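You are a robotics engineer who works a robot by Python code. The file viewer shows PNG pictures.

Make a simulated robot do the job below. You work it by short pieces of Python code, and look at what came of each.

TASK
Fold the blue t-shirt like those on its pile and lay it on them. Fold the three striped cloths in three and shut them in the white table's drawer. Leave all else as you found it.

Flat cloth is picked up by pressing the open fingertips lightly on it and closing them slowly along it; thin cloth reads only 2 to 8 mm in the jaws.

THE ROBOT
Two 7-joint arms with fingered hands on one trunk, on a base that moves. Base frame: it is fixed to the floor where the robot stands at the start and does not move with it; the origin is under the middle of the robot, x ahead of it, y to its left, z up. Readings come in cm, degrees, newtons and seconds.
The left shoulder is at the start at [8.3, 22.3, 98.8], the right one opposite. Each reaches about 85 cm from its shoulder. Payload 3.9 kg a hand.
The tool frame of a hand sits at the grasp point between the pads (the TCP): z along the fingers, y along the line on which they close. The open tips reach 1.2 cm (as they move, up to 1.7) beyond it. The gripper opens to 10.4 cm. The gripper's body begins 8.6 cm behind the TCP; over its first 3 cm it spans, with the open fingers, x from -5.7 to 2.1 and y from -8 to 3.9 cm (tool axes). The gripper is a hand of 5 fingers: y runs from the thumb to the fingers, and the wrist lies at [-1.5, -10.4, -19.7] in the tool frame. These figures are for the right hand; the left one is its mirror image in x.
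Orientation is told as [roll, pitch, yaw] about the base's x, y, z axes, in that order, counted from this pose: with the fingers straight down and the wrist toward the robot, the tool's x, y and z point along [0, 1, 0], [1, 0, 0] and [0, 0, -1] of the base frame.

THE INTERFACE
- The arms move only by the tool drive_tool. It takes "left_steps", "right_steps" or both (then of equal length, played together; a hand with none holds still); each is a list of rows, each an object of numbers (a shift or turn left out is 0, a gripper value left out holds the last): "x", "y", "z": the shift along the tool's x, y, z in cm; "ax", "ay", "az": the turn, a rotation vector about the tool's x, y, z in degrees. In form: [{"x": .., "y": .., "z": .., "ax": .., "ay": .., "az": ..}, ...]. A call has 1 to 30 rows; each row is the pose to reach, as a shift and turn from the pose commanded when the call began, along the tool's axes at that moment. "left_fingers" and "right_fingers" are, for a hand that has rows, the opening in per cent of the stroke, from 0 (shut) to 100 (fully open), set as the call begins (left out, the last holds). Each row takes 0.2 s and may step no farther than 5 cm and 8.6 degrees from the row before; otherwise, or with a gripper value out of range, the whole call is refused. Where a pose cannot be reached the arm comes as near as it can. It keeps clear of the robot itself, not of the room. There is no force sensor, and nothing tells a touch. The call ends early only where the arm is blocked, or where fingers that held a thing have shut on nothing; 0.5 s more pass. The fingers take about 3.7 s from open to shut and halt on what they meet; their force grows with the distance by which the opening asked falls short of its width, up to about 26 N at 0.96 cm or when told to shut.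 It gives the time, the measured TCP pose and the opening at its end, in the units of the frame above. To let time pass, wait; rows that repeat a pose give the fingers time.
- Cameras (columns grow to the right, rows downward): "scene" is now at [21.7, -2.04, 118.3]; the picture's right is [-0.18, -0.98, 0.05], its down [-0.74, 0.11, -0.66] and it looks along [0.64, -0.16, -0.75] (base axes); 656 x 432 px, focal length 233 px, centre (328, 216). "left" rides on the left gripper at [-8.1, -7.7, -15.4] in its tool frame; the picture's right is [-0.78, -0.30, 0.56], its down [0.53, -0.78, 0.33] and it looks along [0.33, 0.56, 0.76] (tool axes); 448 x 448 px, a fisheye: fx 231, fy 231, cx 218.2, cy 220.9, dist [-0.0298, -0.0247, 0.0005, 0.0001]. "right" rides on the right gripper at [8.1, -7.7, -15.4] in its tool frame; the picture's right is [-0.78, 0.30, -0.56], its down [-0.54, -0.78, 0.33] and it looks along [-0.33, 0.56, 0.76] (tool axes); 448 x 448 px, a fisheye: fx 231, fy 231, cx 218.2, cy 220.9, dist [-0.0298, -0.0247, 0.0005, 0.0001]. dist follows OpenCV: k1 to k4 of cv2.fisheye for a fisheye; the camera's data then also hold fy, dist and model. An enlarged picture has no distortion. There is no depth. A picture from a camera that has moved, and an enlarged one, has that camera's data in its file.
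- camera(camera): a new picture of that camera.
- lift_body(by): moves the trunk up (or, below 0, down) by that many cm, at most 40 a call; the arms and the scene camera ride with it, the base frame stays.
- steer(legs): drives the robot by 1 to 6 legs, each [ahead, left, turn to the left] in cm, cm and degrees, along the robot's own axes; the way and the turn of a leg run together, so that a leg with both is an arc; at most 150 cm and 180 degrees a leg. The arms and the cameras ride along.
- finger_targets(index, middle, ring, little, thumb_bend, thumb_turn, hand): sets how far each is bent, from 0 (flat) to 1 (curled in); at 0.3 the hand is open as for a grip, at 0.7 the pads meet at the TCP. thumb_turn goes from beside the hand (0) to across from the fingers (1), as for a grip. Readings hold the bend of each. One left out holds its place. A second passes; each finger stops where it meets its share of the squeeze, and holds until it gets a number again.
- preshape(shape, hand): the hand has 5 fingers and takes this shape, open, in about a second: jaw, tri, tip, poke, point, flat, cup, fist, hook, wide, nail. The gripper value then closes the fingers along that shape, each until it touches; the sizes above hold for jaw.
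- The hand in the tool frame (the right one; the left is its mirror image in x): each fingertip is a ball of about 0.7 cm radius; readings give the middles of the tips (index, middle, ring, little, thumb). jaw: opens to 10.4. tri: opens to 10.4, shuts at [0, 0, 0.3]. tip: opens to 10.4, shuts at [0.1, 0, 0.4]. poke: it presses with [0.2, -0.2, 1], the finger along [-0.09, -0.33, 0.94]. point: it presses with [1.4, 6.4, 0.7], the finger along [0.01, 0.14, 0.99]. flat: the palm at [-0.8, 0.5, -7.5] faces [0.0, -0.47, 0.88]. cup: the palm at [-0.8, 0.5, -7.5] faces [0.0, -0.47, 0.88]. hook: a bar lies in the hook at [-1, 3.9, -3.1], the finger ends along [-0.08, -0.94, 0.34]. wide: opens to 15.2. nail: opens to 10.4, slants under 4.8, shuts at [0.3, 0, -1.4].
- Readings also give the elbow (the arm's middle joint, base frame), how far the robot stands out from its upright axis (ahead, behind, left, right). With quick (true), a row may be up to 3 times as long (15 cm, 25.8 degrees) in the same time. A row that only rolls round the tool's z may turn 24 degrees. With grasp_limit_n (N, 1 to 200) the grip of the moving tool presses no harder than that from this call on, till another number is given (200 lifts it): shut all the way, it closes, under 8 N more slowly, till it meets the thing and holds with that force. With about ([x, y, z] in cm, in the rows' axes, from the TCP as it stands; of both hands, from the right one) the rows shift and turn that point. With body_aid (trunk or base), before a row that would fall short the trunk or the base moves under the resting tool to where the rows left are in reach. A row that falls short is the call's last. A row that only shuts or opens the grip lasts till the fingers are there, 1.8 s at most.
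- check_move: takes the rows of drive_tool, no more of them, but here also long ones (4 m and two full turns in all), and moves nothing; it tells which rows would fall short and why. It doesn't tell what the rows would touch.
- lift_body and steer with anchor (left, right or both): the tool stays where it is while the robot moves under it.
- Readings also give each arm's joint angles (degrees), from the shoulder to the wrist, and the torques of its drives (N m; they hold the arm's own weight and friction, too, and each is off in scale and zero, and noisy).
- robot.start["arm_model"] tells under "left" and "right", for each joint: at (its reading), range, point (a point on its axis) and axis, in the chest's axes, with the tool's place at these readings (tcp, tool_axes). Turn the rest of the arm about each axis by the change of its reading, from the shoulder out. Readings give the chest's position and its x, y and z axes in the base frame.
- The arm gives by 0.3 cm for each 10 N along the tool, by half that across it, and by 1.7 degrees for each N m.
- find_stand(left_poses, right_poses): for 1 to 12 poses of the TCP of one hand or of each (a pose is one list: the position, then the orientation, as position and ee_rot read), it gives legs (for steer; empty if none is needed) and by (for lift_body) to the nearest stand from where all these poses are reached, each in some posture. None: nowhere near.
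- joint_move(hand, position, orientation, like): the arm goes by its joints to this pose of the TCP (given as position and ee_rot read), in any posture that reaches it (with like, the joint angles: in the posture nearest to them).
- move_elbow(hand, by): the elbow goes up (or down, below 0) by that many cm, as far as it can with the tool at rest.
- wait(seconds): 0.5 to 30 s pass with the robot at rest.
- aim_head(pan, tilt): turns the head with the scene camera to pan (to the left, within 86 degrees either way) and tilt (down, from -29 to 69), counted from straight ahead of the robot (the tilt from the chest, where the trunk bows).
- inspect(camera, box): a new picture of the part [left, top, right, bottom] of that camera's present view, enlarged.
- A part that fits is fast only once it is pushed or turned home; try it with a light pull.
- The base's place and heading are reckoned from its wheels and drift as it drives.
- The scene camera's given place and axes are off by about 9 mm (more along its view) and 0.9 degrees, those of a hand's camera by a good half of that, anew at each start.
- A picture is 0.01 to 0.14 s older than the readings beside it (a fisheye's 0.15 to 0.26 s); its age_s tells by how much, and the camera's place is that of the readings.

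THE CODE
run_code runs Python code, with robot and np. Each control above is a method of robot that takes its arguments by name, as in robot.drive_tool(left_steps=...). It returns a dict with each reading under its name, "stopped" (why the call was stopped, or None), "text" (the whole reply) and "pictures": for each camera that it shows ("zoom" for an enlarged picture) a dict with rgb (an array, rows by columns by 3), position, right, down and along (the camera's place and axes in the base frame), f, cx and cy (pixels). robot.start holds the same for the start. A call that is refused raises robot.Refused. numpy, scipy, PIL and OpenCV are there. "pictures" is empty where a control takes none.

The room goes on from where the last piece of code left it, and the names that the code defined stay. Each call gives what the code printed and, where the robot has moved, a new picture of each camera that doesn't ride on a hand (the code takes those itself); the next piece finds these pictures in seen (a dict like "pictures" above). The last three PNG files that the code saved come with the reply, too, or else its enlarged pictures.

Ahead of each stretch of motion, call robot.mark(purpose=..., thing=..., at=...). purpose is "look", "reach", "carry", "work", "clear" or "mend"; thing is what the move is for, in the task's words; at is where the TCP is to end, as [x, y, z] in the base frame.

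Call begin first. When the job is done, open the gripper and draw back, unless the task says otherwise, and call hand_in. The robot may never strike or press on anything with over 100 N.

Request:
begin()

```text
The code runs in /workdir/runs/start0.
clock: 0.0
left_position: [52.5, 3.46, 91.63]
left_ee_rot: [0.2, 0.2, 0.1]
left_opening: 10.36
left_shape: jaw
left_bend: [0.3, 0.3, 0.3, 0.3, 0.3, 0.97]
left_fingertips: [[-0.57, 5.79, 0.29], [1.1, 5.93, 0.42], [2.75, 6.04, -0.01], [4.28, 5.71, -1.9], [-0.04, -5.97, 0.25]]
left_joint angles: [115.9, 25.1, -78.9, 109.0, 67.7, -97.1, 80.3]
left_joint torques: [17.07, -1.4, 8.88, -3.06, -0.66, -0.08, -0.1]
left_elbow: [38.11, 34.4, 105.0]
right_position: [40.37, -47.4, 81.0]
right_ee_rot: [0.0, 0.1, 0.0]
right_opening: 10.36
right_shape: jaw
right_bend: [0.3, 0.3, 0.3, 0.3, 0.3, 0.97]
right_fingertips: [[0.63, 5.82, 0.31], [-1.03, 5.9, 0.44], [-2.8, 5.94, 0.04], [-4.3, 5.76, -1.93], [-0.06, -5.92, 0.19]]
right_joint angles: [18.3, 137.6, -41.3, 121.9, -28.5, 7.0, 152.0]
right_joint torques: [5.0, 11.2, 4.3, -2.5, 0.08, -0.78, 0.0]
right_elbow: [8.4, -45.4, 122.1]
trunk travel left (down, up): [-12.1, 27.0]
robot x, y, heading: [0.19, -0.08, -0.2]
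stands out: [60.0, 44.0, 41.0, 54.0]
chest position: [4.59, -0.15, 99.73]
chest axes: [[0.9663, 0.0004, -0.2573], [0.0, 1.0, 0.0015], [0.2573, -0.0014, 0.9663]]
head pan, tilt: [-10.9, 33.9]
at 0 s; pictures: scene
```

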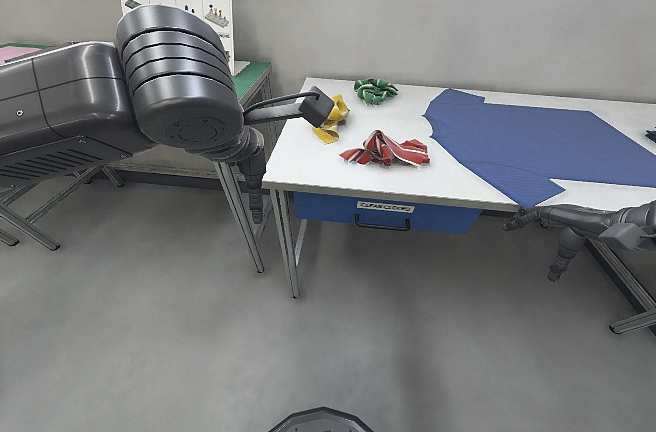

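```python
import pickle, json
s=robot.start
print(s.keys())
for k,v in s.items():
    if k not in('pictures','text'): print(k,v)
p=s['pictures']['scene']
print({k:v for k,v in p.items() if k!='rgb'})
import os; print(os.getcwd(), os.listdir('.'))
print([m for m in dir(robot) if not m.startswith('_')])
r=robot.inspect(camera='scene',box=[280,50,480,200])
r=robot.inspect(camera='scene',box=[400,60,656,240])
r=robot.inspect(camera='scene',box=[260,160,500,300])
```

```text
dict_keys(['stopped', 'text', 'clock', 'left_position', 'left_ee_rot', 'left_opening', 'left_shape', 'left_bend', 'left_fingertips', 'left_joint angles', 'left_joint torques', 'left_elbow', 'right_position', 'right_ee_rot', 'right_opening', 'right_shape', 'right_bend', 'right_fingertips', 'right_joint angles', 'right_joint torques', 'right_elbow', 'trunk travel left (down, up)', 'robot x, y, heading', 'stands out', 'chest position', 'chest axes', 'head pan, tilt', 'pictures', 'arm_model'])
stopped None
clock 0.0
left_position [52.5, 3.46, 91.63]
left_ee_rot [0.2, 0.2, 0.1]
left_opening 10.36
left_shape jaw
left_bend [0.3, 0.3, 0.3, 0.3, 0.3, 0.97]
left_fingertips [[-0.57, 5.79, 0.29], [1.1, 5.93, 0.42], [2.75, 6.04, -0.01], [4.28, 5.71, -1.9], [-0.04, -5.97, 0.25]]
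left_joint angles [115.9, 25.1, -78.9, 109.0, 67.7, -97.1, 80.3]
left_joint torques [17.07, -1.4, 8.88, -3.06, -0.66, -0.08, -0.1]
left_elbow [38.11, 34.4, 105.0]
right_position [40.37, -47.4, 81.0]
right_ee_rot [0.0, 0.1, 0.0]
right_opening 10.36
right_shape jaw
right_bend [0.3, 0.3, 0.3, 0.3, 0.3, 0.97]
right_fingertips [[0.63, 5.82, 0.31], [-1.03, 5.9, 0.44], [-2.8, 5.94, 0.04], [-4.3, 5.76, -1.93], [-0.06, -5.92, 0.19]]
right_joint angles [18.3, 137.6, -41.3, 121.9, -28.5, 7.0, 152.0]
right_joint torques [5.0, 11.2, 4.3, -2.5, 0.08, -0.78, 0.0]
right_elbow [8.4, -45.4, 122.1]
trunk travel left (down, up) [-12.1, 27.0]
robot x, y, heading [0.19, -0.08, -0.2]
stands out [60.0, 44.0, 41.0, 54.0]
chest position [4.59, -0.15, 99.73]
chest axes [[0.9663, 0.0004, -0.2573], [0.0, 1.0, 0.0015], [0.2573, -0.0014, 0.9663]]
head pan, tilt [-10.9, 33.9]
arm_model {'left': {'at': [115.88, 25.09, -78.85, 109.04, 67.71, -97.09, 80.28], 'range': [[-66.0, 170.0], [-23.0, 147.0], [-147.0, 147.0], [2.0, 144.0], [-164.0, 164.0], [-115.0, 115.0], [-172.0, 172.0]], 'point': [[3.81, 15.5, 0.01], [3.82, 22.45, 0.0], [11.82, 26.62, 3.89], [31.07, 34.57, 13.69], [32.87, 25.33, 16.69], [33.02, 5.22, 20.98], [37.35, 5.22, 17.58]], 'axis': [[-0.0004, -1.0, 0.0014], [-0.4381, 0.0014, 0.8989], [-0.8143, -0.4243, -0.3962], [0.5035, -0.1765, -0.8458], [-0.0074, 0.978, -0.2085], [-0.6085, -0.1699, -0.7752], [-0.7866, -0.0006, 0.6175]], 'slides': [False, False, False, False, False, False, False], 'tcp': [48.18, 3.73, 4.59], 'tool_axes': [[-0.0012, 1.0, -0.0006], [0.9665, 0.0013, 0.2565], [0.2565, -0.0002, -0.9665]]}, 'right': {'at': [18.27, 137.55, -41.3, 121.88, -28.47, 6.97, 151.97], 'range': [[-66.0, 170.0], [-23.0, 147.0], [-147.0, 147.0], [2.0, 144.0], [-164.0, 164.0], [-115.0, 115.0], [-172.0, 172.0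]], 'point': [[3.8, -15.21, 0.05], [3.8, -22.16, 0.06], [1.51, -28.78, 6.95], [-2.12, -45.21, 22.66], [6.59, -47.43, 18.55], [24.01, -48.63, 7.7], [28.34, -48.63, 4.31]], 'axis': [[-0.0004, -1.0, 0.0014], [-0.949, -0.0001, -0.3151], [-0.2328, -0.6738, 0.7013], [0.4667, 0.5552, 0.6884], [0.8475, -0.0581, -0.5277], [0.2897, 0.8835, 0.368], [0.7872, -0.0012, -0.6167]], 'slides': [False, False, False, False, False, False, False], 'tcp': [39.18, -47.16, -8.67], 'tool_axes': [[-0.0001, 1.0, -0.0022], [0.9663, 0.0007, 0.2575], [0.2575, -0.0021, -0.9663]]}}
{'position': array([ 21.7 ,  -2.04, 118.3 ]), 'right': array([-0.1824, -0.9821,  0.0471]), 'down': array([-0.7427,  0.1062, -0.6612]), 'along': array([ 0.6443, -0.1556, -0.7488]), 'f': 233.2, 'cx': 328.0, 'cy': 216.0, 'age_s': 0.04}
/workdir/runs/start0 ['now.json', '.link', '.new', '.mark', '.shown', 'printed.txt', 'pics']
['Refused', 'start']
at 0 s; pictures: 002_zoom.png, 003_zoom.png, 004_zoom.png
```

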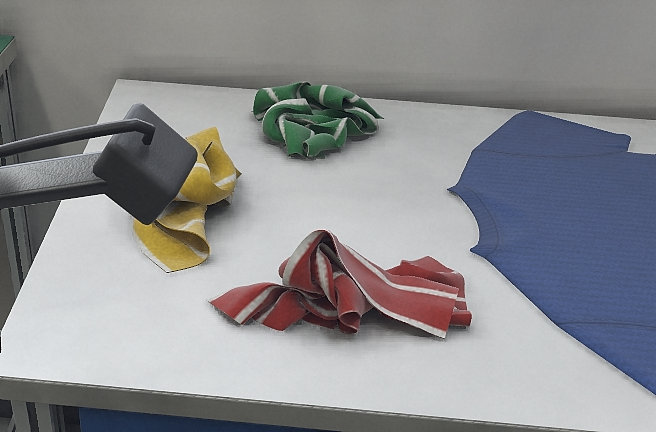

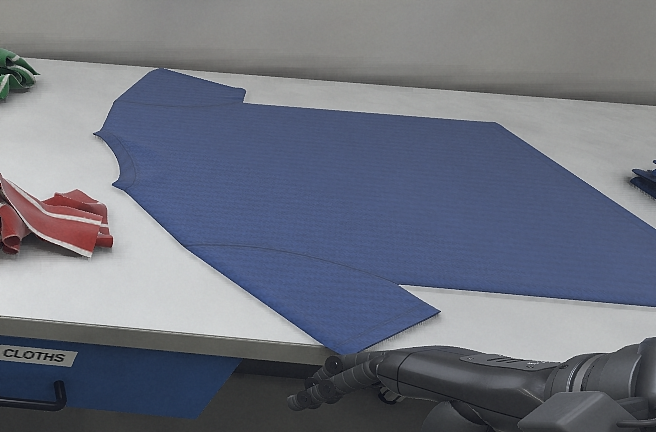

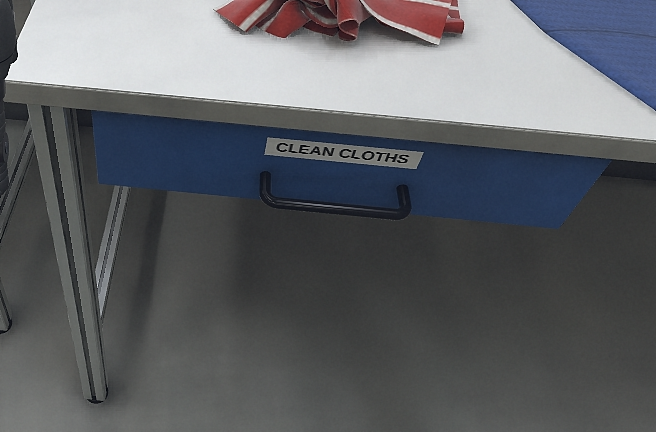

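```python
from PIL import Image
import cv2
P0=robot.start['pictures']['scene']
robot.mark(purpose='look',thing='pile of t-shirts',at=[40.4,-47.4,81])
r=robot.aim_head(pan=-48,tilt=28)
print(r['text'])
P1=robot.camera(camera='scene')['pictures']['scene']
print({k:v for k,v in P1.items() if k!='rgb'})
L0=robot.camera(camera='left')['pictures']['left']
R0=robot.camera(camera='right')['pictures']['right']
Image.fromarray(L0['rgb']).save('l.png');Image.fromarray(R0['rgb']).save('r.png')
print({k:v for k,v in R0.items() if k!='rgb'})
```

```text
clock: 1.4
left_position: [52.51, 3.49, 91.61]
left_ee_rot: [0.2, 0.2, 0.1]
left_opening: 10.36
left_shape: jaw
left_bend: [0.3, 0.3, 0.3, 0.3, 0.3, 0.97]
left_fingertips: [[-0.57, 5.79, 0.29], [1.1, 5.93, 0.42], [2.75, 6.04, -0.01], [4.28, 5.71, -1.9], [-0.04, -5.97, 0.25]]
left_joint angles: [115.9, 25.1, -78.9, 109.0, 67.8, -97.1, 80.2]
left_joint torques: [16.92, -1.54, 8.97, -3.92, -0.73, -0.1, -0.12]
left_elbow: [38.11, 34.4, 105.0]
right_position: [40.37, -47.41, 80.98]
right_ee_rot: [0.1, 0.2, 0.0]
right_opening: 10.36
right_shape: jaw
right_bend: [0.3, 0.3, 0.3, 0.3, 0.3, 0.97]
right_fingertips: [[0.63, 5.82, 0.31], [-1.03, 5.9, 0.44], [-2.8, 5.94, 0.04], [-4.3, 5.76, -1.93], [-0.06, -5.92, 0.19]]
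right_joint angles: [18.3, 137.5, -41.3, 121.8, -28.4, 7.1, 151.9]
right_joint torques: [4.55, 11.47, 4.35, -2.57, 0.06, -0.74, -0.04]
right_elbow: [8.4, -45.4, 122.1]
trunk travel left (down, up): [-12.1, 27.0]
robot x, y, heading: [0.19, -0.08, -0.2]
stands out: [60.0, 44.0, 41.0, 54.0]
chest position: [4.59, -0.15, 99.73]
chest axes: [[0.9663, 0.0004, -0.2573], [0.0, 1.0, 0.0015], [0.2573, -0.0014, 0.9663]]
head pan, tilt: [-48.0, 28.0]
{'position': array([ 19.18,  -7.79, 120.03]), 'right': array([-0.7176, -0.67  ,  0.1901]), 'down': array([-0.5313,  0.3502, -0.7714]), 'along': array([ 0.4503, -0.6546, -0.6072]), 'f': 233.2, 'cx': 328.0, 'cy': 216.0, 'age_s': 0.033}
{'position': array([ 32.69, -39.36,  96.43]), 'right': array([ 0.298 , -0.7772,  0.5541]), 'down': array([-0.7782, -0.5341, -0.3305]), 'along': array([ 0.5528, -0.3327, -0.7641]), 'f': 231.0, 'cx': 218.2, 'cy': 220.9, 'fy': 231.0, 'dist': array([-0.0298, -0.0247,  0.0005,  0.0001]), 'model': 'fisheye', 'age_s': 0.254}
at 1 s; pictures: scene, l.png, r.png
```

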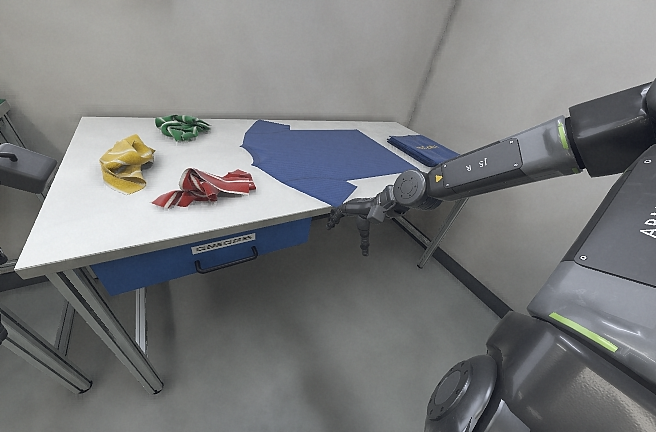

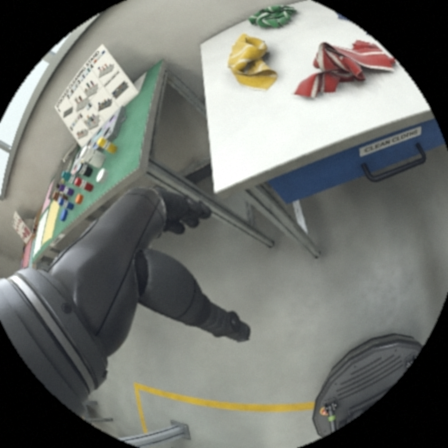

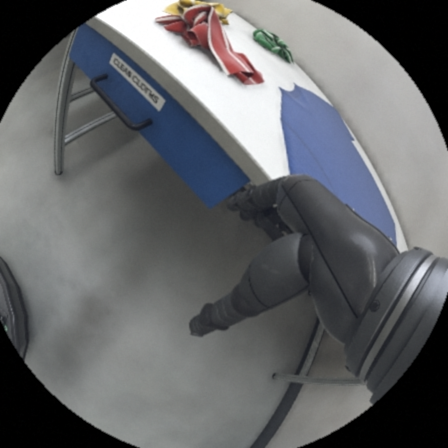

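```python
def ray(P,u,v):
    if P.get('model')=='fisheye':
        K=np.array([[P['f'],0,P['cx']],[0,P.get('fy',P['f']),P['cy']],[0,0,1]])
        xd=(u-P['cx'])/P['f']; yd=(v-P['cy'])/P.get('fy',P['f'])
        td=np.hypot(xd,yd); t=td; k=P['dist']
        for i in range(20):
            t=td/(1+k[0]*t**2+k[1]*t**4+k[2]*t**6+k[3]*t**8)
        s=np.sin(t)/max(td,1e-9)
        d=np.array([xd*s,yd*s,np.cos(t)])
    else:
        d=np.array([(u-P['cx'])/P['f'],(v-P['cy'])/P['f'],1])
    d=d[0]*np.array(P['right'])+d[1]*np.array(P['down'])+d[2]*np.array(P['along'])
    return np.array(P['position']),d/np.linalg.norm(d)
def onz(P,u,v,z):
    o,d=ray(P,u,v); return o+d*(z-o[2])/d[2]
def tri(*obs):
    A=np.zeros((3,3));b=np.zeros(3);rs=[]
    for P,u,v in obs:
        o,d=ray(P,u,v);M=np.eye(3)-np.outer(d,d);A+=M;b+=M@o;rs.append((o,M))
    x=np.linalg.solve(A,b)
    return x.round(1),[round(float(np.linalg.norm(M@(x-o))),2) for o,M in rs]
def proj(P,X):
    X=np.atleast_2d(np.array(X,float))-P['position']
    x=X@P['right'];y=X@P['down'];z=X@P['along']
    if P.get('model')=='fisheye':
        r=np.hypot(x,y);t=np.arctan2(r,z);k=P['dist']
        td=t*(1+k[0]*t**2+k[1]*t**4+k[2]*t**6+k[3]*t**8)
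        return np.stack([P['cx']+P['f']*td*x/np.maximum(r,1e-9),P['cy']+P['f']*td*y/np.maximum(r,1e-9)],1)
    z=np.where(z>1e-3,z,1e-3)
    return np.stack([P['cx']+P['f']*x/z,P['cy']+P['f']*y/z],1)
print('front-left corner',tri((P0,263,181),(P1,15,269),(L0,215,191)))
print('back-left corner',tri((P0,306,78),(P1,82,117),(L0,201,44)))
print('front-left foot',tri((P0,296,297),(P1,158,391),(L0,318,256),(R0,59,173)))
print('yellow tip',tri((P0,331,143),(P1,131,194),(L0,266,88)))
print('red left tip',tri((P0,340,155),(P1,152,202),(L0,295,94),(R0,155,20)))
Z1=robot.inspect(camera='scene',box=[370,110,490,190])['pictures']['zoom']
Z2=robot.inspect(camera='scene',box=[220,100,460,240])['pictures']['zoom']
```

```text
front-left corner (array([66.9,  4.2, 81.9]), [0.83, 0.19, 1.01])
back-left corner (array([131.4, -14.2,  82.6]), [0.46, 1.12, 1.51])
front-left foot (array([72.8,  0.9, -1. ]), [1.46, 0.98, 0.82, 1.61])
yellow tip (array([ 83.5, -14.7,  80.2]), [1.57, 0.5, 1.83])
red left tip (array([ 78.4, -17.2,  79.4]), [0.77, 0.38, 1.05, 0.13])
at 1 s; pictures: 010_zoom.png, 011_zoom.png
```

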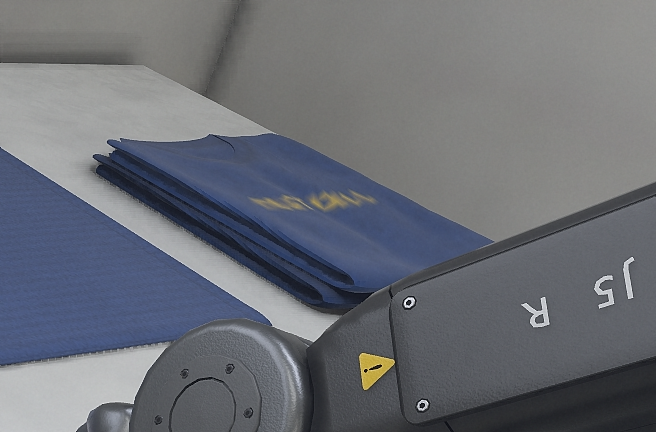

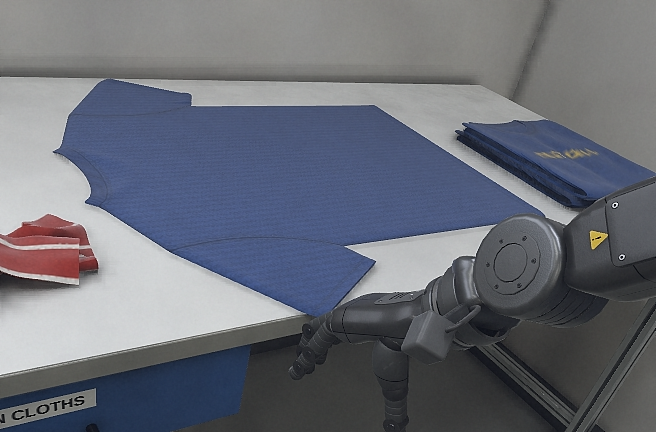

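```python
def topdown(P,z,xr,yr,s=4,grid=10,O=None,ang=0):
    # picture: up = +x, left = +y
    H=int((xr[1]-xr[0])*s);W=int((yr[1]-yr[0])*s)
    xs=xr[1]-(np.arange(H)+.5)/s; ys=yr[1]-(np.arange(W)+.5)/s
    X,Y=np.meshgrid(xs,ys,indexing='ij')
    if O is not None:
        c,sn=np.cos(np.radians(ang)),np.sin(np.radians(ang))
        X,Y=O[0]+c*X-sn*Y,O[1]+sn*X+c*Y
    uv=proj(P,np.stack([X.ravel(),Y.ravel(),np.full(X.size,z)],1)).reshape(H,W,2).astype(np.float32)
    im=cv2.remap(np.ascontiguousarray(P['rgb']),uv[...,0]-.5,uv[...,1]-.5,cv2.INTER_CUBIC)
    if grid:
        ov=im.copy()
        for x in range(int(np.ceil(xr[0]/grid))*grid,int(xr[1])+1,grid):
            r=int((xr[1]-x)*s);cv2.line(ov,(0,r),(W,r),(255,0,255),1)
        for y in range(int(np.ceil(yr[0]/grid))*grid,int(yr[1])+1,grid):
            c_=int((yr[1]-y)*s);cv2.line(ov,(c_,0),(c_,H),(255,0,255),1)
        im=cv2.addWeighted(im,.7,ov,.3,0)
        for x in range(int(np.ceil(xr[0]/grid))*grid,int(xr[1])+1,grid):
            r=int((xr[1]-x)*s);cv2.putText(im,str(x),(2,r-2),0,.4,(255,255,0),1)
        for y in range(int(np.ceil(yr[0]/grid))*grid,int(yr[1])+1,grid):
            c_=int((yr[1]-y)*s);cv2.putText(im,str(y),(c_+2,12),0,.4,(255,255,0),1)
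    return im
def save(im,n): Image.fromarray(im).save(n)
save(topdown(P1,80,(0,160),(-190,30),4),'a.png')
save(topdown(P0,80,(0,160),(-190,30),4),'b.png')
```

```text
at 1 s; pictures: a.png, b.png
```

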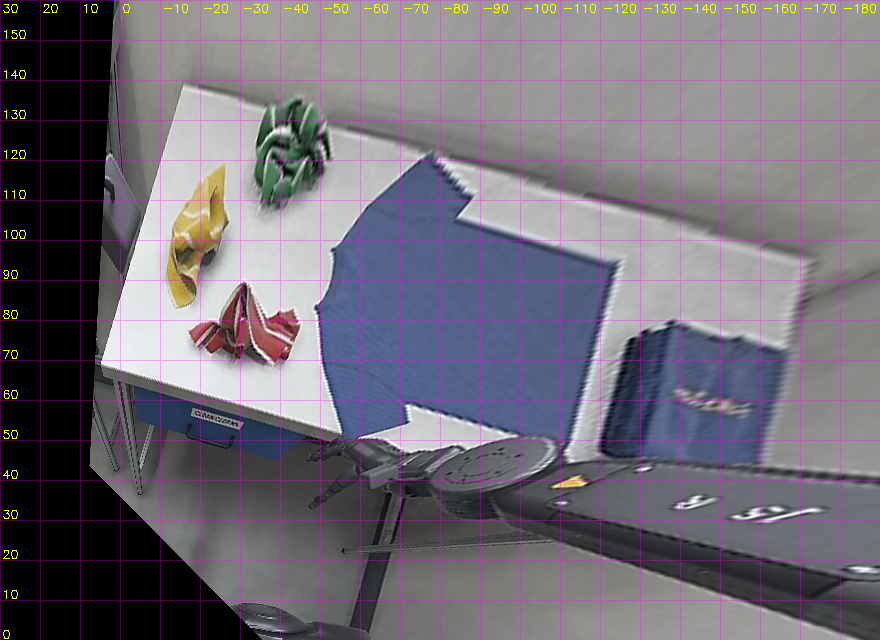

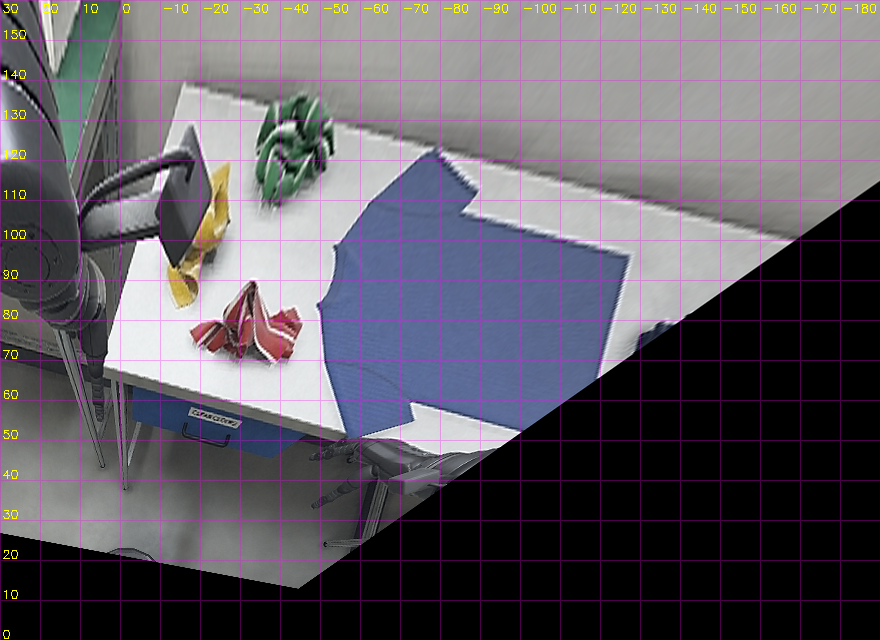

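```python
robot.mark(purpose='look',thing='floor in front of the table',at=[40.4,-47.4,81])
r=robot.aim_head(pan=-15,tilt=65)
P2=robot.camera(camera='scene')['pictures']['scene']
print({k:v for k,v in P2.items() if k!='rgb'})
robot.inspect(camera='left',box=[280,300,448,448])
```

```text
{'position': array([ 17.26,  -1.88, 114.71]), 'right': array([-0.2506, -0.9659,  0.0653]), 'down': array([-0.9546,  0.2354, -0.1825]), 'along': array([ 0.1609, -0.1081, -0.981 ]), 'f': 233.2, 'cx': 328.0, 'cy': 216.0, 'age_s': 0.026}
at 3 s; pictures: scene, 014_zoom.png
```

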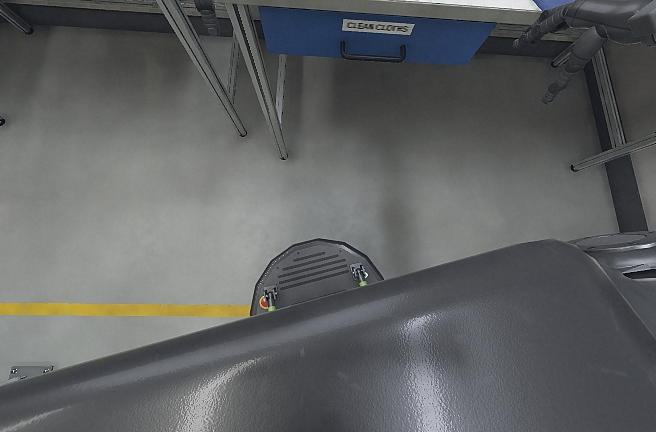

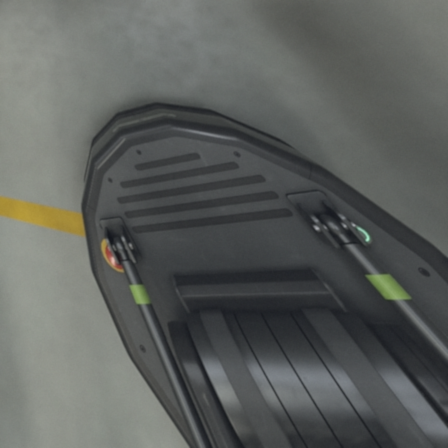

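```python
from scipy.spatial.transform import Rotation as Rot, Slerp
from scipy.optimize import least_squares
R00=np.array([[0,1,0],[1,0,0],[0,0,-1.]]).T
def rpy2R(e): return Rot.from_euler('xyz',e,degrees=True).as_matrix()@R00
def R2rpy(R): return Rot.from_matrix(R@R00.T).as_euler('xyz',degrees=True)
AM=robot.start['arm_model']
def fk(hand,q,pts=False):
    m=AM[hand];R=np.eye(3);t=np.zeros(3);P=[]
    for i in range(7):
        a=np.array(m['axis'][i]);a=a/np.linalg.norm(a);p=np.array(m['point'][i])
        P.append(R@p+t)
        Ri=Rot.from_rotvec(a*np.radians(q[i]-m['at'][i])).as_matrix()
        t=R@(p-Ri@p)+t;R=R@Ri
    tcp=R@np.array(m['tcp'])+t;Rt=R@np.array(m['tool_axes']).T
    return (tcp,Rt,np.array(P)) if pts else (tcp,Rt)
def chest(r): return np.array(r['chest position']),np.array(r['chest axes']).T
s=robot.start;cp,cR=chest(s)
for h in('left','right'):
    t,R,P=fk(h,s[h+'_joint angles'],True);print(cp+cR@t,R2rpy(cR@R),(cp+P@cR.T).round(1))
TO=np.array([67.0,4.2]);TA=-15.5
def toT(p):
    c,sn=np.cos(np.radians(TA)),np.sin(np.radians(TA));d=np.array(p[:2])-TO
    return np.array([c*d[0]+sn*d[1],-sn*d[0]+c*d[1]]+list(p[2:]))
def frT(p):
    c,sn=np.cos(np.radians(TA)),np.sin(np.radians(TA))
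    return np.array([TO[0]+c*p[0]-sn*p[1],TO[1]+sn*p[0]+c*p[1]]+list(p[2:]))
print('wall base',toT(onz(P1,440,262,0)),toT(onz(P1,500,318,0)),toT(onz(P2,618,235,0)),toT(onz(P2,605,150,0)))
print('right front foot',toT(onz(P1,420,267,0)),toT(onz(P2,573,168,0)), 'left foot',toT(onz(P2,284,158,0)))
print('robot',toT([0,0]))
print('base front',onz(P2,320,238,15),onz(P2,320,238,25),onz(P2,252,315,20))
print('handle',tri((P0,356,226),(P1,199,272),(P2,343,57),(L0,370,179),(R0,93,84)),tri((P0,409,230),(P1,257,257),(P2,403,61),(L0,425,157),(R0,134,128)))
print('drawer',tri((P0,297,218),(P1,110,296),(P2,267,54),(L0,285,203),(R0,71,58)),tri((P0,464,234),(P1,308,243),(P2,468,66),(R0,211,208)))
for dz in (0,10,20):
  print(robot.find_stand(left_poses=[[*frT([58,-65,82]),0,0,-15.5],[*frT([12,-65,82]),0,0,-15.5]],right_poses=[[*frT([58,-120,82]),0,0,-15.5],[*frT([12,-120,82]),0,0,-15.5]])['text']);break
```

```text
[52.35539964  3.62232651 91.76502373] [0.09943308 0.04713807 0.15602046] [[  8.3  15.4  98.8]
 [  8.3  22.3  98.8]
 [ 17.   26.5 100.5]
 [ 38.1  34.4 105. ]
 [ 40.7  25.2 107.4]
 [ 41.9   5.1 111.5]
 [ 45.2   5.1 107.1]]
[ 40.2092856  -47.27996017  81.22740562] [-0.06420077 -0.00176312  0.0540202 ] [[  8.3 -15.4  98.8]
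 [  8.3 -22.3  98.8]
 [  7.8 -28.9 106. ]
 [  8.4 -45.4 122.1]
 [ 15.7 -47.6 115.9]
 [ 29.8 -48.8 100.9]
 [ 33.1 -48.8  96.6]]
wall base [ 8.34782128e-01 -1.81377891e+02  1.42108547e-14] [-4.79467667e+01 -1.79906712e+02 -1.42108547e-14] [-3.06852887e+01 -1.82717698e+02 -1.42108547e-14] [  18.58464097 -185.91448286    0.        ]
right front foot [ 4.08943083e+00 -1.61002452e+02 -1.42108547e-14] [   6.62896301 -163.85511902    0.        ] left foot [ 5.15134161 -2.92209623  0.        ]
robot [-63.44083919 -21.9522191 ]
base front [25.17737401 -7.13799164 15.        ] [24.38333389 -6.61066323 25.        ] [ 2.9903116  25.01501535 20.        ]
handle (array([ 60.8, -19.3,  68.6]), [0.82, 0.24, 0.65, 0.96, 1.02]) (array([ 56.3, -32.5,  69.5]), [0.85, 0.66, 0.61, 1.12, 1.09])
drawer (array([69.3, -2.9, 64.4]), [1.0, 0.27, 0.49, 1.16, 1.03]) (array([ 53. , -49.2,  68.1]), [0.22, 0.92, 0.44, 1.24])
legs: None
by: None
at 3 s; pictures: scene
```

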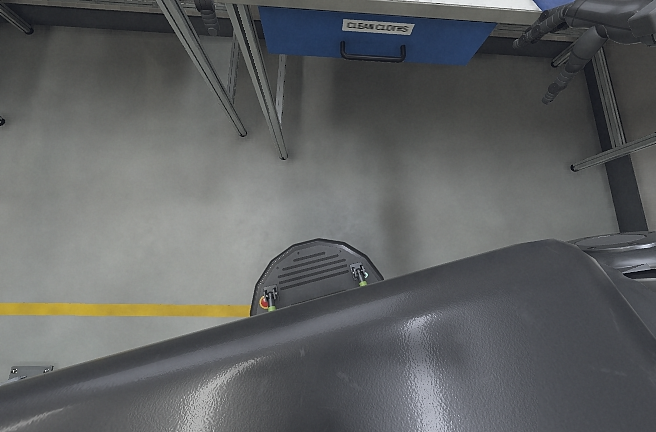

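```python
def brief(r):
    print('t',r['clock'],'stopped',r['stopped'],'base',r['robot x, y, heading'],'chest',r['chest position'],'bow',round(np.degrees(np.arcsin(-r['chest axes'][0][2])),1),'travel',r['trunk travel left (down, up)'],'out',r['stands out'])
    for h in('left','right'):
        print(' ',h,r[h+'_position'],r[h+'_ee_rot'],'open',r[h+'_opening'],'q',r[h+'_joint angles'],'elbow',r[h+'_elbow'])
robot.mark(purpose='reach',thing='blue t-shirt',at=[40.4,-47.4,96])
S=robot.lift_body(by=15);brief(S)
def ik(hand,tcp,R,q0,w=0.002):
    lim=np.array(AM[hand]['range'])
    def f(q):
        t,Rt=fk(hand,q)
        return np.r_[t-tcp,Rot.from_matrix(Rt@R.T).as_rotvec()*30,w*(q-q0)]
    s=least_squares(f,np.clip(q0,lim[:,0]+1,lim[:,1]-1),bounds=(lim[:,0],lim[:,1]))
    return s.x,np.linalg.norm(s.fun[:6])
def cur(hand,r=None):
    r=r or S
    return np.array(r[hand+'_position'],float),rpy2R(r[hand+'_ee_rot'])
def rows_rel(p0,R0,poses):
    out=[]
    for p,R in poses:
        d=R0.T@(p-p0);rv=np.degrees(Rot.from_matrix(R0.T@R).as_rotvec())
        out.append(dict(x=float(d[0]),y=float(d[1]),z=float(d[2]),ax=float(rv[0]),ay=float(rv[1]),az=float(rv[2])))
    return out
pl,Rl=cur('left');pr,Rr=cur('right')
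print(robot.check_move(left_steps=rows_rel(pl,Rl,[(np.array([42,30,100.]),rpy2R([0,0,0]))]),right_steps=rows_rel(pr,Rr,[(np.array([42,-30,100.]),rpy2R([0,0,0]))])))
```

```text
t 5.2 stopped None base [0.19, -0.08, -0.2] chest [-1.28, -0.2, 115.61] bow 3.2 travel [-27.1, 12.0] out [60.0, 38.0, 38.0, 54.0]
  left [52.53, 3.42, 106.54] [0.3, 0.2, 0.0] open 10.36 q [85.3, 17.7, -59.8, 97.9, 48.4, -105.4, 62.7] elbow [34.1, 30.6, 112.2]
  right [40.42, -47.4, 95.9] [0.3, 0.2, 0.0] open 10.36 q [-10.8, 138.8, -30.2, 113.2, 19.5, 5.6, 111.3] elbow [10.0, -44.6, 138.3]
{'stopped': None, 'text': 'every row is in reach\nleft fingertips at the last pose, as now bent (base frame): [[47.6, 29.5, 99.8], [47.7, 31.2, 99.7], [47.8, 32.9, 100.1], [47.5, 34.4, 102.0], [35.9, 30.1, 99.9]]\nright fingertips at the last pose, as now bent (base frame): [[47.6, -29.3, 99.9], [47.7, -31.0, 99.8], [47.7, -32.7, 100.2], [47.5, -34.2, 102.1], [35.9, -29.9, 99.9]]', 'every row is in reach': '', 'left fingertips at the last pose, as now bent (base frame)': [[47.6, 29.5, 99.8], [47.7, 31.2, 99.7], [47.8, 32.9, 100.1], [47.5, 34.4, 102.0], [35.9, 30.1, 99.9]], 'right fingertips at the last pose, as now bent (base frame)': [[47.6, -29.3, 99.9], [47.7, -31.0, 99.8], [47.7, -32.7, 100.2], [47.5, -34.2, 102.1], [35.9, -29.9, 99.9]], 'pictures': {}}
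at 5 s; pictures: scene
```

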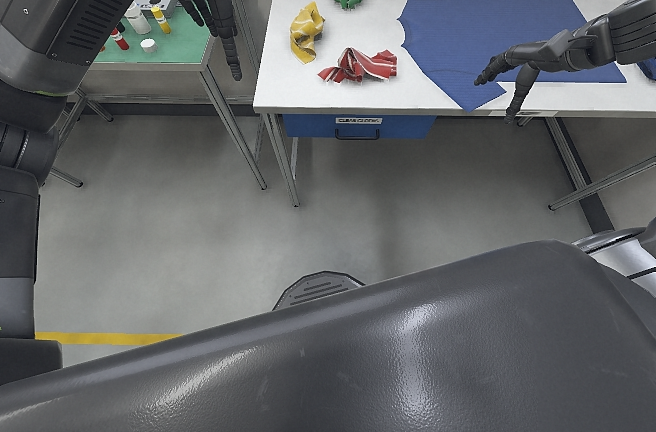

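```python
CMD={h:cur(h) for h in('left','right')}
def interp(p0,R0,wps,ts):
    # wps: list of (p,R); ts: cumulative parameter in [0,1] for each waypoint
    P=np.array([p0]+[w[0] for w in wps]);Rs=Rot.from_matrix([R0]+[w[1] for w in wps]);T=np.r_[0,ts]
    sl=Slerp(T,Rs)
    return lambda t:(np.array([np.interp(t,T,P[:,i]) for i in range(3)]),sl(min(max(t,0),1)).as_matrix())
def plan(left=None,right=None,v=4.0,w=7.5,ease=True):
    W={h:x for h,x in(('left',left),('right',right)) if x is not None}
    n=len(next(iter(W.values())));seg=np.zeros(n)
    for h,x in W.items():
        p,R=CMD[h]
        for i,(q,Q) in enumerate(x):
            vi=v[i] if np.ndim(v) else v
            seg[i]=max(seg[i],np.linalg.norm(q-p)/vi,np.degrees(Rot.from_matrix(R.T@Q).magnitude())/w,1e-3);p,R=q,Q
    tot=seg.sum();ts=np.cumsum(seg)/tot;ts[-1]=1
    N=int(np.ceil(tot))
    if ease and N>=3:
        wt=np.r_[.5,np.ones(N-1),.5]
    else: wt=np.ones(max(N,1))
    tt=np.cumsum(wt)/wt.sum()
    return {h:[interp(*CMD[h],x,ts)(t) for t in tt] for h,x in W.items()}
def play(PP,lf=None,rf=None,check=False,quiet=False,**kw):
    global S
    n=len(next(iter(PP.values())))
    if check:
        idx=np.unique(np.linspace(0,n-1,min(n,30)).round().astype(int))
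        r=robot.check_move(**{h+'_steps':rows_rel(*CMD[h],[x[i] for i in idx]) for h,x in PP.items()});print(r['text'].split('\nleft fingertips')[0].split('\nright fingertips')[0]);return r
    for k in range(0,n,30):
        a={h+'_steps':rows_rel(*CMD[h],x[k:k+30]) for h,x in PP.items()}
        if k==0:
            if lf is not None:a['left_fingers']=lf
            if rf is not None:a['right_fingers']=rf
        S=robot.drive_tool(**a,**kw)
        for h,x in PP.items(): CMD[h]=x[k:k+30][-1]
        if S['stopped']:
            print('STOPPED',S['text'][:600]);CMD.update({h:cur(h) for h in PP});break
    if not quiet: brief(S)
    return S
def W(p,e): return (np.array(p,float),rpy2R(e))
robot.mark(purpose='reach',thing='blue t-shirt',at=[38,-30,97])
play(plan(left=[W([38,30,97],[0,0,0])],right=[W([38,-30,97],[0,0,0])]))
tgt=frT([-38,-92]);print(tgt)
```

```text
t 7.6 stopped None base [0.19, -0.08, -0.2] chest [-1.47, 0.02, 115.67] bow 3.0 travel [-27.1, 12.0] out [46.0, 38.0, 62.0, 48.0]
  left [37.8, 30.07, 96.99] [-0.2, -0.1, 0.1] open 10.36 q [58.0, 82.8, -50.1, 137.8, 60.8, -74.5, 56.3] elbow [7.9, 54.6, 113.3]
  right [37.83, -29.89, 97.12] [-0.3, 0.2, 0.0] open 10.36 q [-12.5, 145.5, -6.9, 137.7, 42.4, -21.9, 107.2] elbow [11.6, -41.1, 140.9]
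[  5.79611218 -74.2989434 ]
at 8 s; pictures: scene
```

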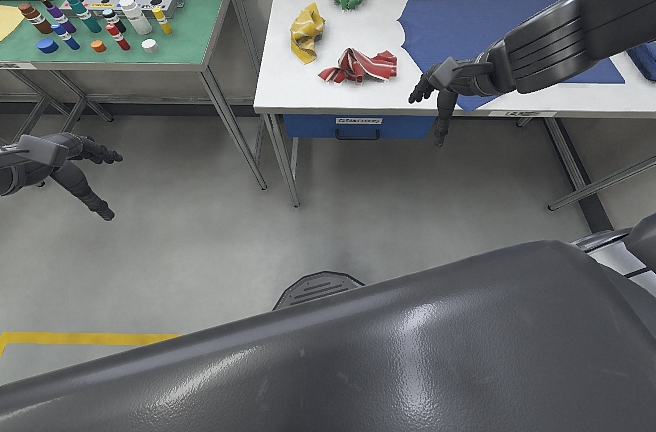

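```python
def cam(c): return robot.camera(camera=c)['pictures'][c]
P3=cam('scene');L1=cam('left');R1=cam('right')
save(np.hstack([L1['rgb'],R1['rgb']]),'a.png')
def floor(P): return topdown(P,0,(-80,120),(-200,60),2,grid=20)
save(np.hstack([floor(P1),floor(R1)]),'b.png')
save(np.hstack([floor(P3),floor(R0)]),'c.png')
```

```text
at 8 s; pictures: a.png, b.png, c.png
```

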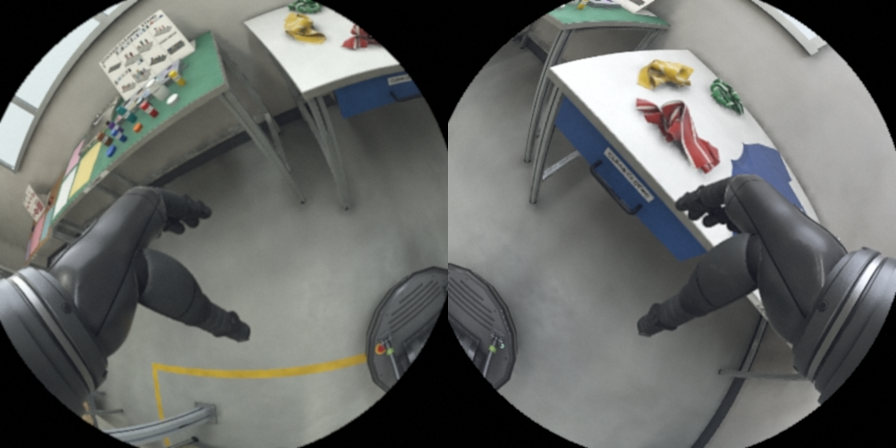

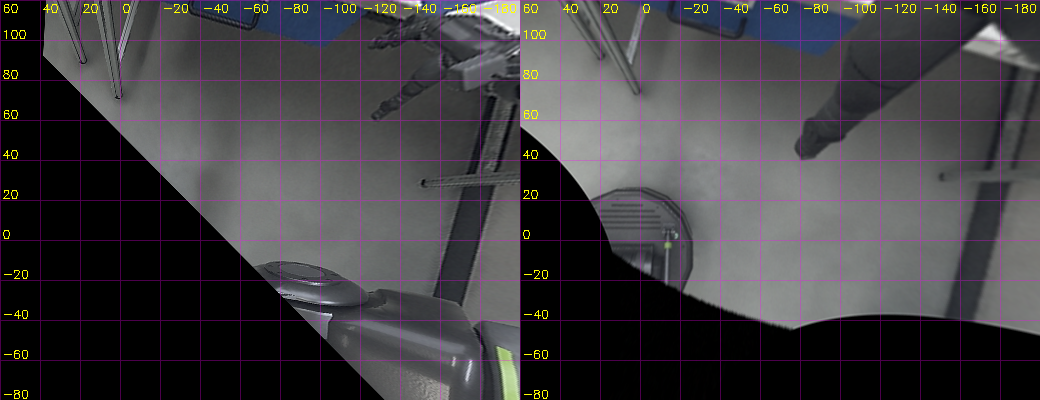

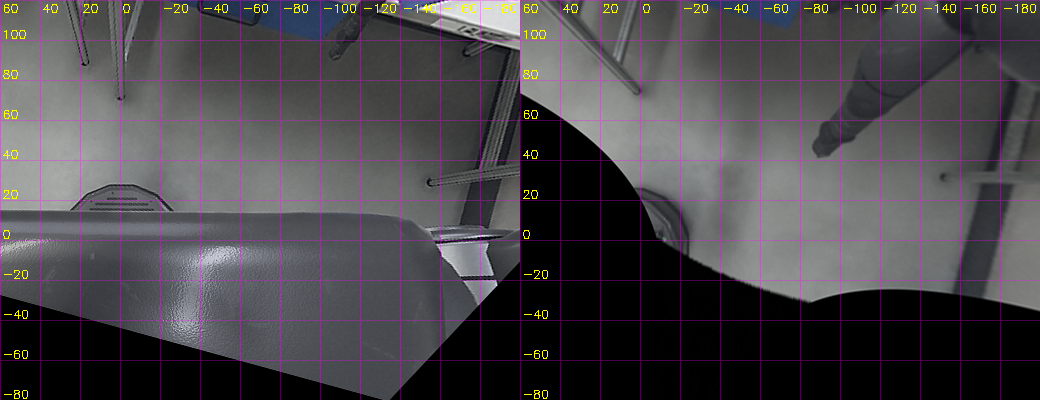

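```python
def drive_to(xy,hd,**kw):
    global S
    x,y,h=S['robot x, y, heading'];th=hd-h
    a=np.radians(-(h+th/2));d=np.array([xy[0]-x,xy[1]-y])
    v=np.array([[np.cos(a),-np.sin(a)],[np.sin(a),np.cos(a)]])@d/np.sinc(np.radians(th)/2/np.pi)
    S=robot.steer(legs=[[float(v[0]),float(v[1]),float(th)]],**kw);brief(S)
    CMD.update({h:cur(h) for h in('left','right')})
robot.mark(purpose='reach',thing='blue t-shirt',at=[*frT([8,-122]),97])
drive_to(frT([-30,-92]),TA)
S=robot.aim_head(pan=-12,tilt=45)
P4=cam('scene');L2=cam('left');R2=cam('right')
save(np.hstack([L2['rgb'],R2['rgb']]),'a.png')
save(topdown(P4,81,(-10,80),(-175,5),5,O=TO,ang=TA),'b.png')
```

```text
t 12.0 stopped None base [13.56, -77.27, -14.8] chest [11.95, -76.74, 115.63] bow 3.0 travel [-27.1, 12.0] out [45.0, 38.0, 62.0, 49.0]
  left [57.64, -57.77, 97.02] [-0.3, -0.1, -14.8] open 10.36 q [58.1, 82.7, -50.0, 137.7, 61.0, -74.6, 56.2] elbow [35.0, -26.5, 113.3]
  right [42.23, -115.74, 97.13] [-0.5, -0.3, -14.9] open 10.36 q [-12.3, 144.8, -6.7, 138.2, 41.6, -23.0, 107.4] elbow [13.9, -120.2, 140.6]
at 13 s; pictures: scene, a.png, b.png
```

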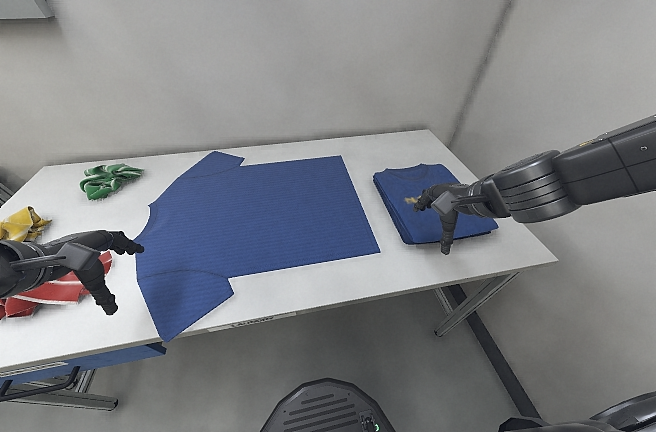

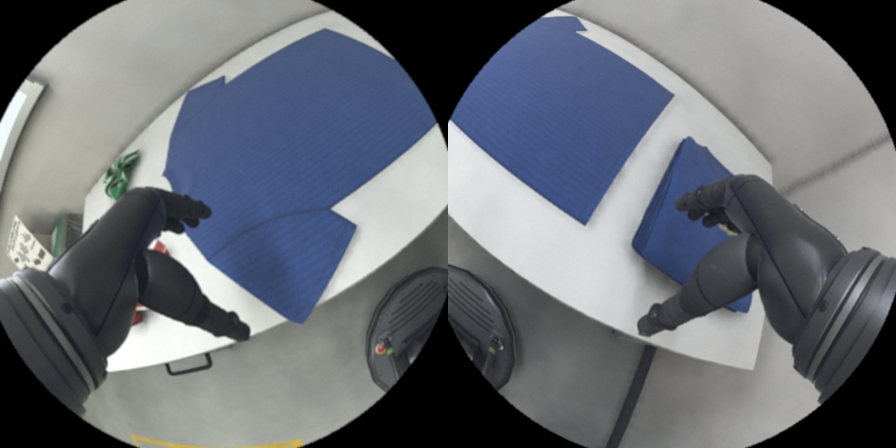

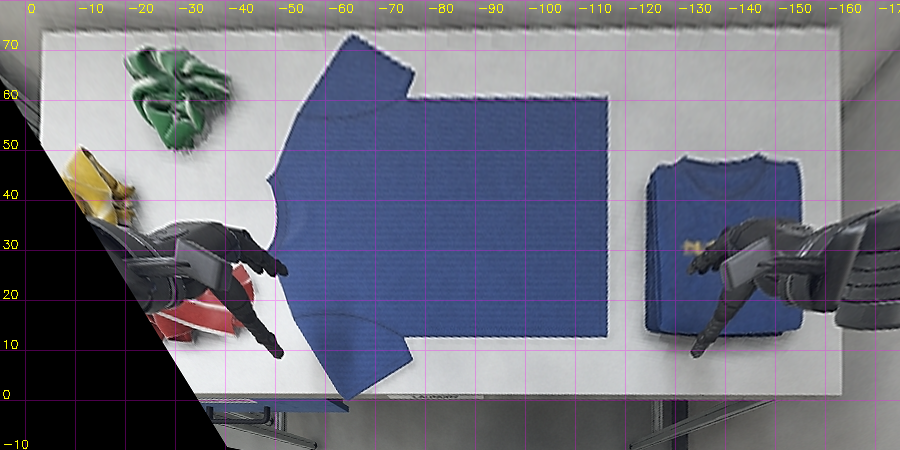

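```python
def zoom(c,box): return robot.inspect(camera=c,box=box)['pictures']['zoom']
Z3=zoom('scene',[360,150,510,255])
Z4=zoom('right',[165,120,325,320])
Z5=zoom('right',[170,130,270,270])
```

```text
at 13 s; pictures: 032_zoom.png, 033_zoom.png, 034_zoom.png
```

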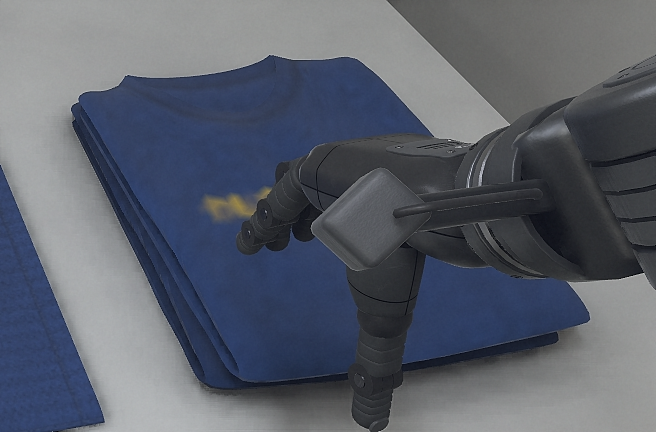

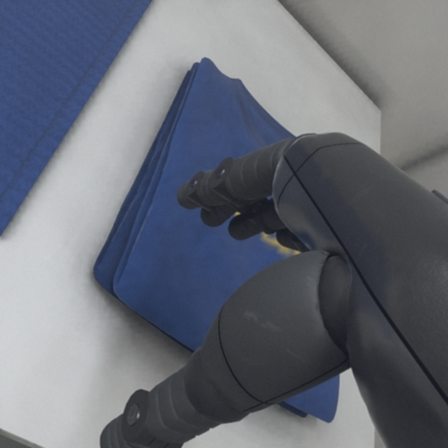

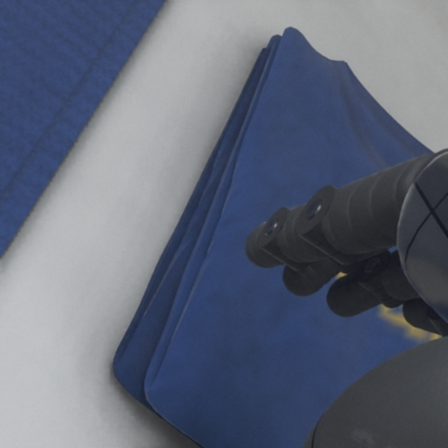

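```python
Z6=zoom('scene',[190,290,320,350])
Z7=zoom('scene',[120,135,400,350])
Z8=zoom('scene',[365,160,435,250])
```

```text
at 13 s; pictures: 035_zoom.png, 036_zoom.png, 037_zoom.png
```

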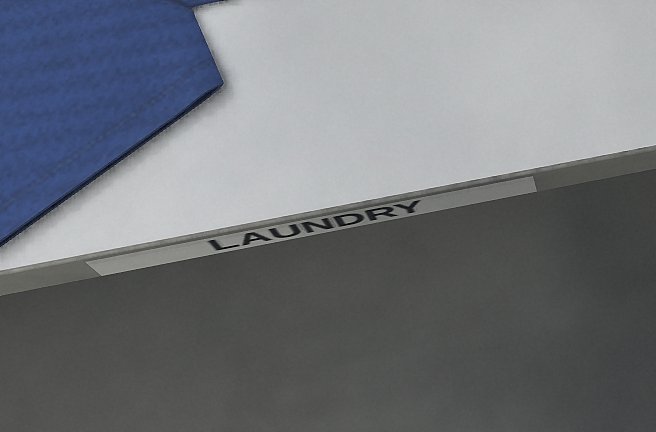

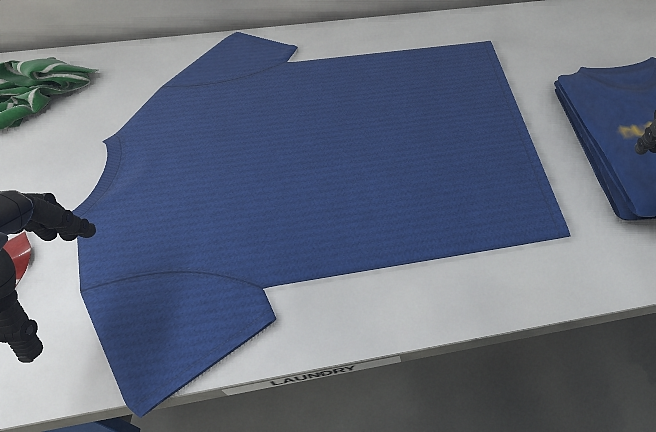

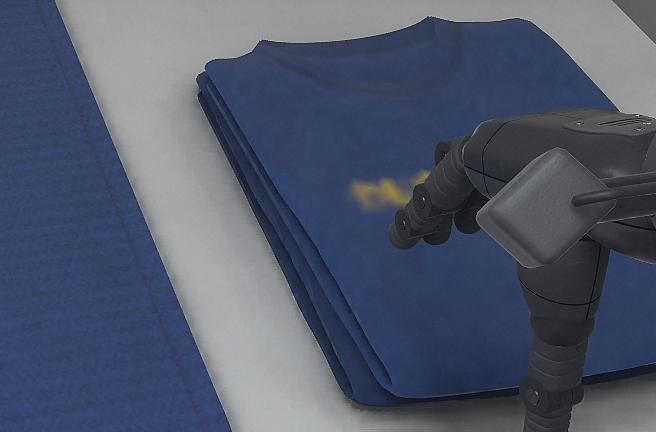

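```python
np.set_printoptions(precision=1,suppress=True,linewidth=160)
def T3(*o):
    x,e=tri(*o);return toT(x),e
print('pile far-left',T3((Z3,80,95),(Z5,290,28),(Z1,120,140)))
print('pile neck L',T3((Z3,127,76),(Z5,345,62)))
print('pile near-left',T3((Z3,243,380),(Z5,147,395)))
print('pile near-right',T3((Z3,589,322),(Z4,333,421)))
print('pile bottom near-left',T3((Z3,206,387),(Z5,114,370)))
Za=zoom('right',[100,60,260,240]);Zb=zoom('left',[250,180,400,340])
Zc=zoom('left',[160,10,360,140])
```

```text
pile far-left (array([  41.8, -124. ,   84.9]), [0.19, 0.93, 1.11])
pile neck L (array([  41.4, -127.8,   87. ]), [0.12, 0.12])
pile near-left (array([  14.8, -126.7,   81.2]), [0.88, 0.88])
pile near-right (array([  18.3, -161.7,   75.3]), [0.64, 0.64])
pile bottom near-left (array([  15.9, -125. ,   79.4]), [0.87, 0.87])
at 13 s; pictures: 038_zoom.png, 039_zoom.png, 040_zoom.png
```

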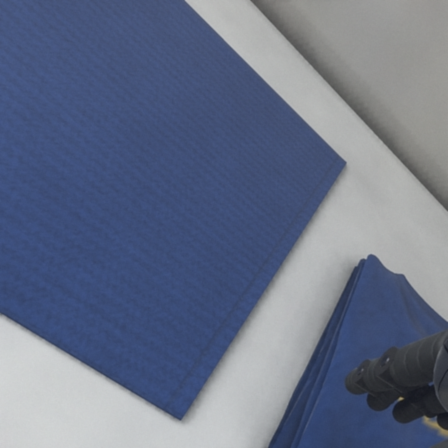

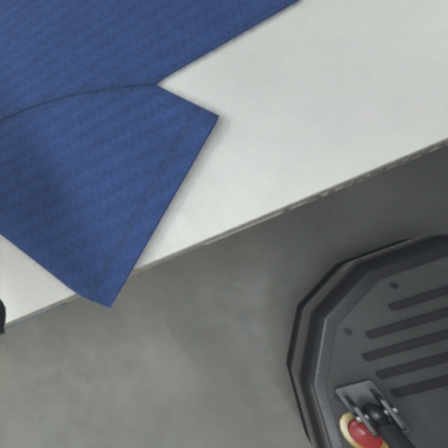

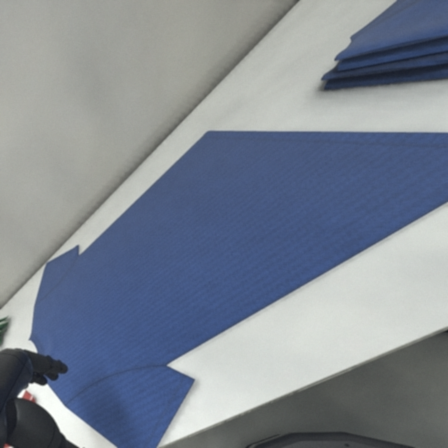

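```python
def zoom_at(c,P,X,half=20):
    u,v=proj(P,X)[0];Wd,H=(656,432) if c=='scene' else (448,448)
    hw=half*(656/432 if c=='scene' else 1)
    u=min(max(u,hw),Wd-hw);v=min(max(v,half),H-half)
    return zoom(c,[int(round(u-hw)),int(round(v-half)),int(round(u+hw)),int(round(v+half))])
def crop(Z,X,n=110,k=1):
    u,v=proj(Z,X)[0].round().astype(int);im=np.pad(Z['rgb'],((400,400),(400,400),(0,0)))
    u=int(np.clip(u,-200,800));v=int(np.clip(v,-200,600))
    return im[v-n+400:v+n+400,u-n+400:u+n+400].copy(),(u-n,v-n)
pts={'hemN':[12.6,-116.5,81],'hemF':[60.5,-116.5,81],'slvN':[8,-77.3,81],'pitN':[12.7,-75.8,81],'tipN':[0,-64.5,81],'slvF':[66,-77.6,81],'tipF':[73,-65.5,81],'tFR':[1,-163,81],'tBR':[74,-163,81]}
CAMS={'scene':P4,'left':L2,'right':R2}
ZZ={}
for k,x in pts.items():
    X=frT(x)
    for c,P in CAMS.items():
        u,v=proj(P,X)[0]
        if c!='scene' and np.hypot(u-218,v-221)>232: continue
        if not(0<u<P['rgb'].shape[1] and 0<v<P['rgb'].shape[0]): continue
        ZZ[k,c]=zoom_at(c,P,X,45)
tiles=[];OFF={}
for (k,c),Z in ZZ.items():
    im,o=crop(Z,frT(pts[k]),80);OFF[k,c]=o
    cv2.putText(im,k+' '+c,(2,12),0,.4,(255,255,0),1);tiles.append(im)
while len(tiles)%6: tiles.append(tiles[0]*0)
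save(np.vstack([np.hstack(tiles[i:i+6]) for i in range(0,len(tiles),6)]),'a.png')
print(list(ZZ))
```

```text
[('hemN', 'scene'), ('hemN', 'right'), ('hemF', 'scene'), ('hemF', 'left'), ('hemF', 'right'), ('slvN', 'scene'), ('slvN', 'left'), ('pitN', 'scene'), ('pitN', 'left'), ('tipN', 'scene'), ('tipN', 'left'), ('slvF', 'scene'), ('slvF', 'left'), ('slvF', 'right'), ('tipF', 'scene'), ('tipF', 'left'), ('tipF', 'right'), ('tFR', 'scene'), ('tFR', 'right'), ('tBR', 'scene'), ('tBR', 'right')]
at 13 s; pictures: a.png
```

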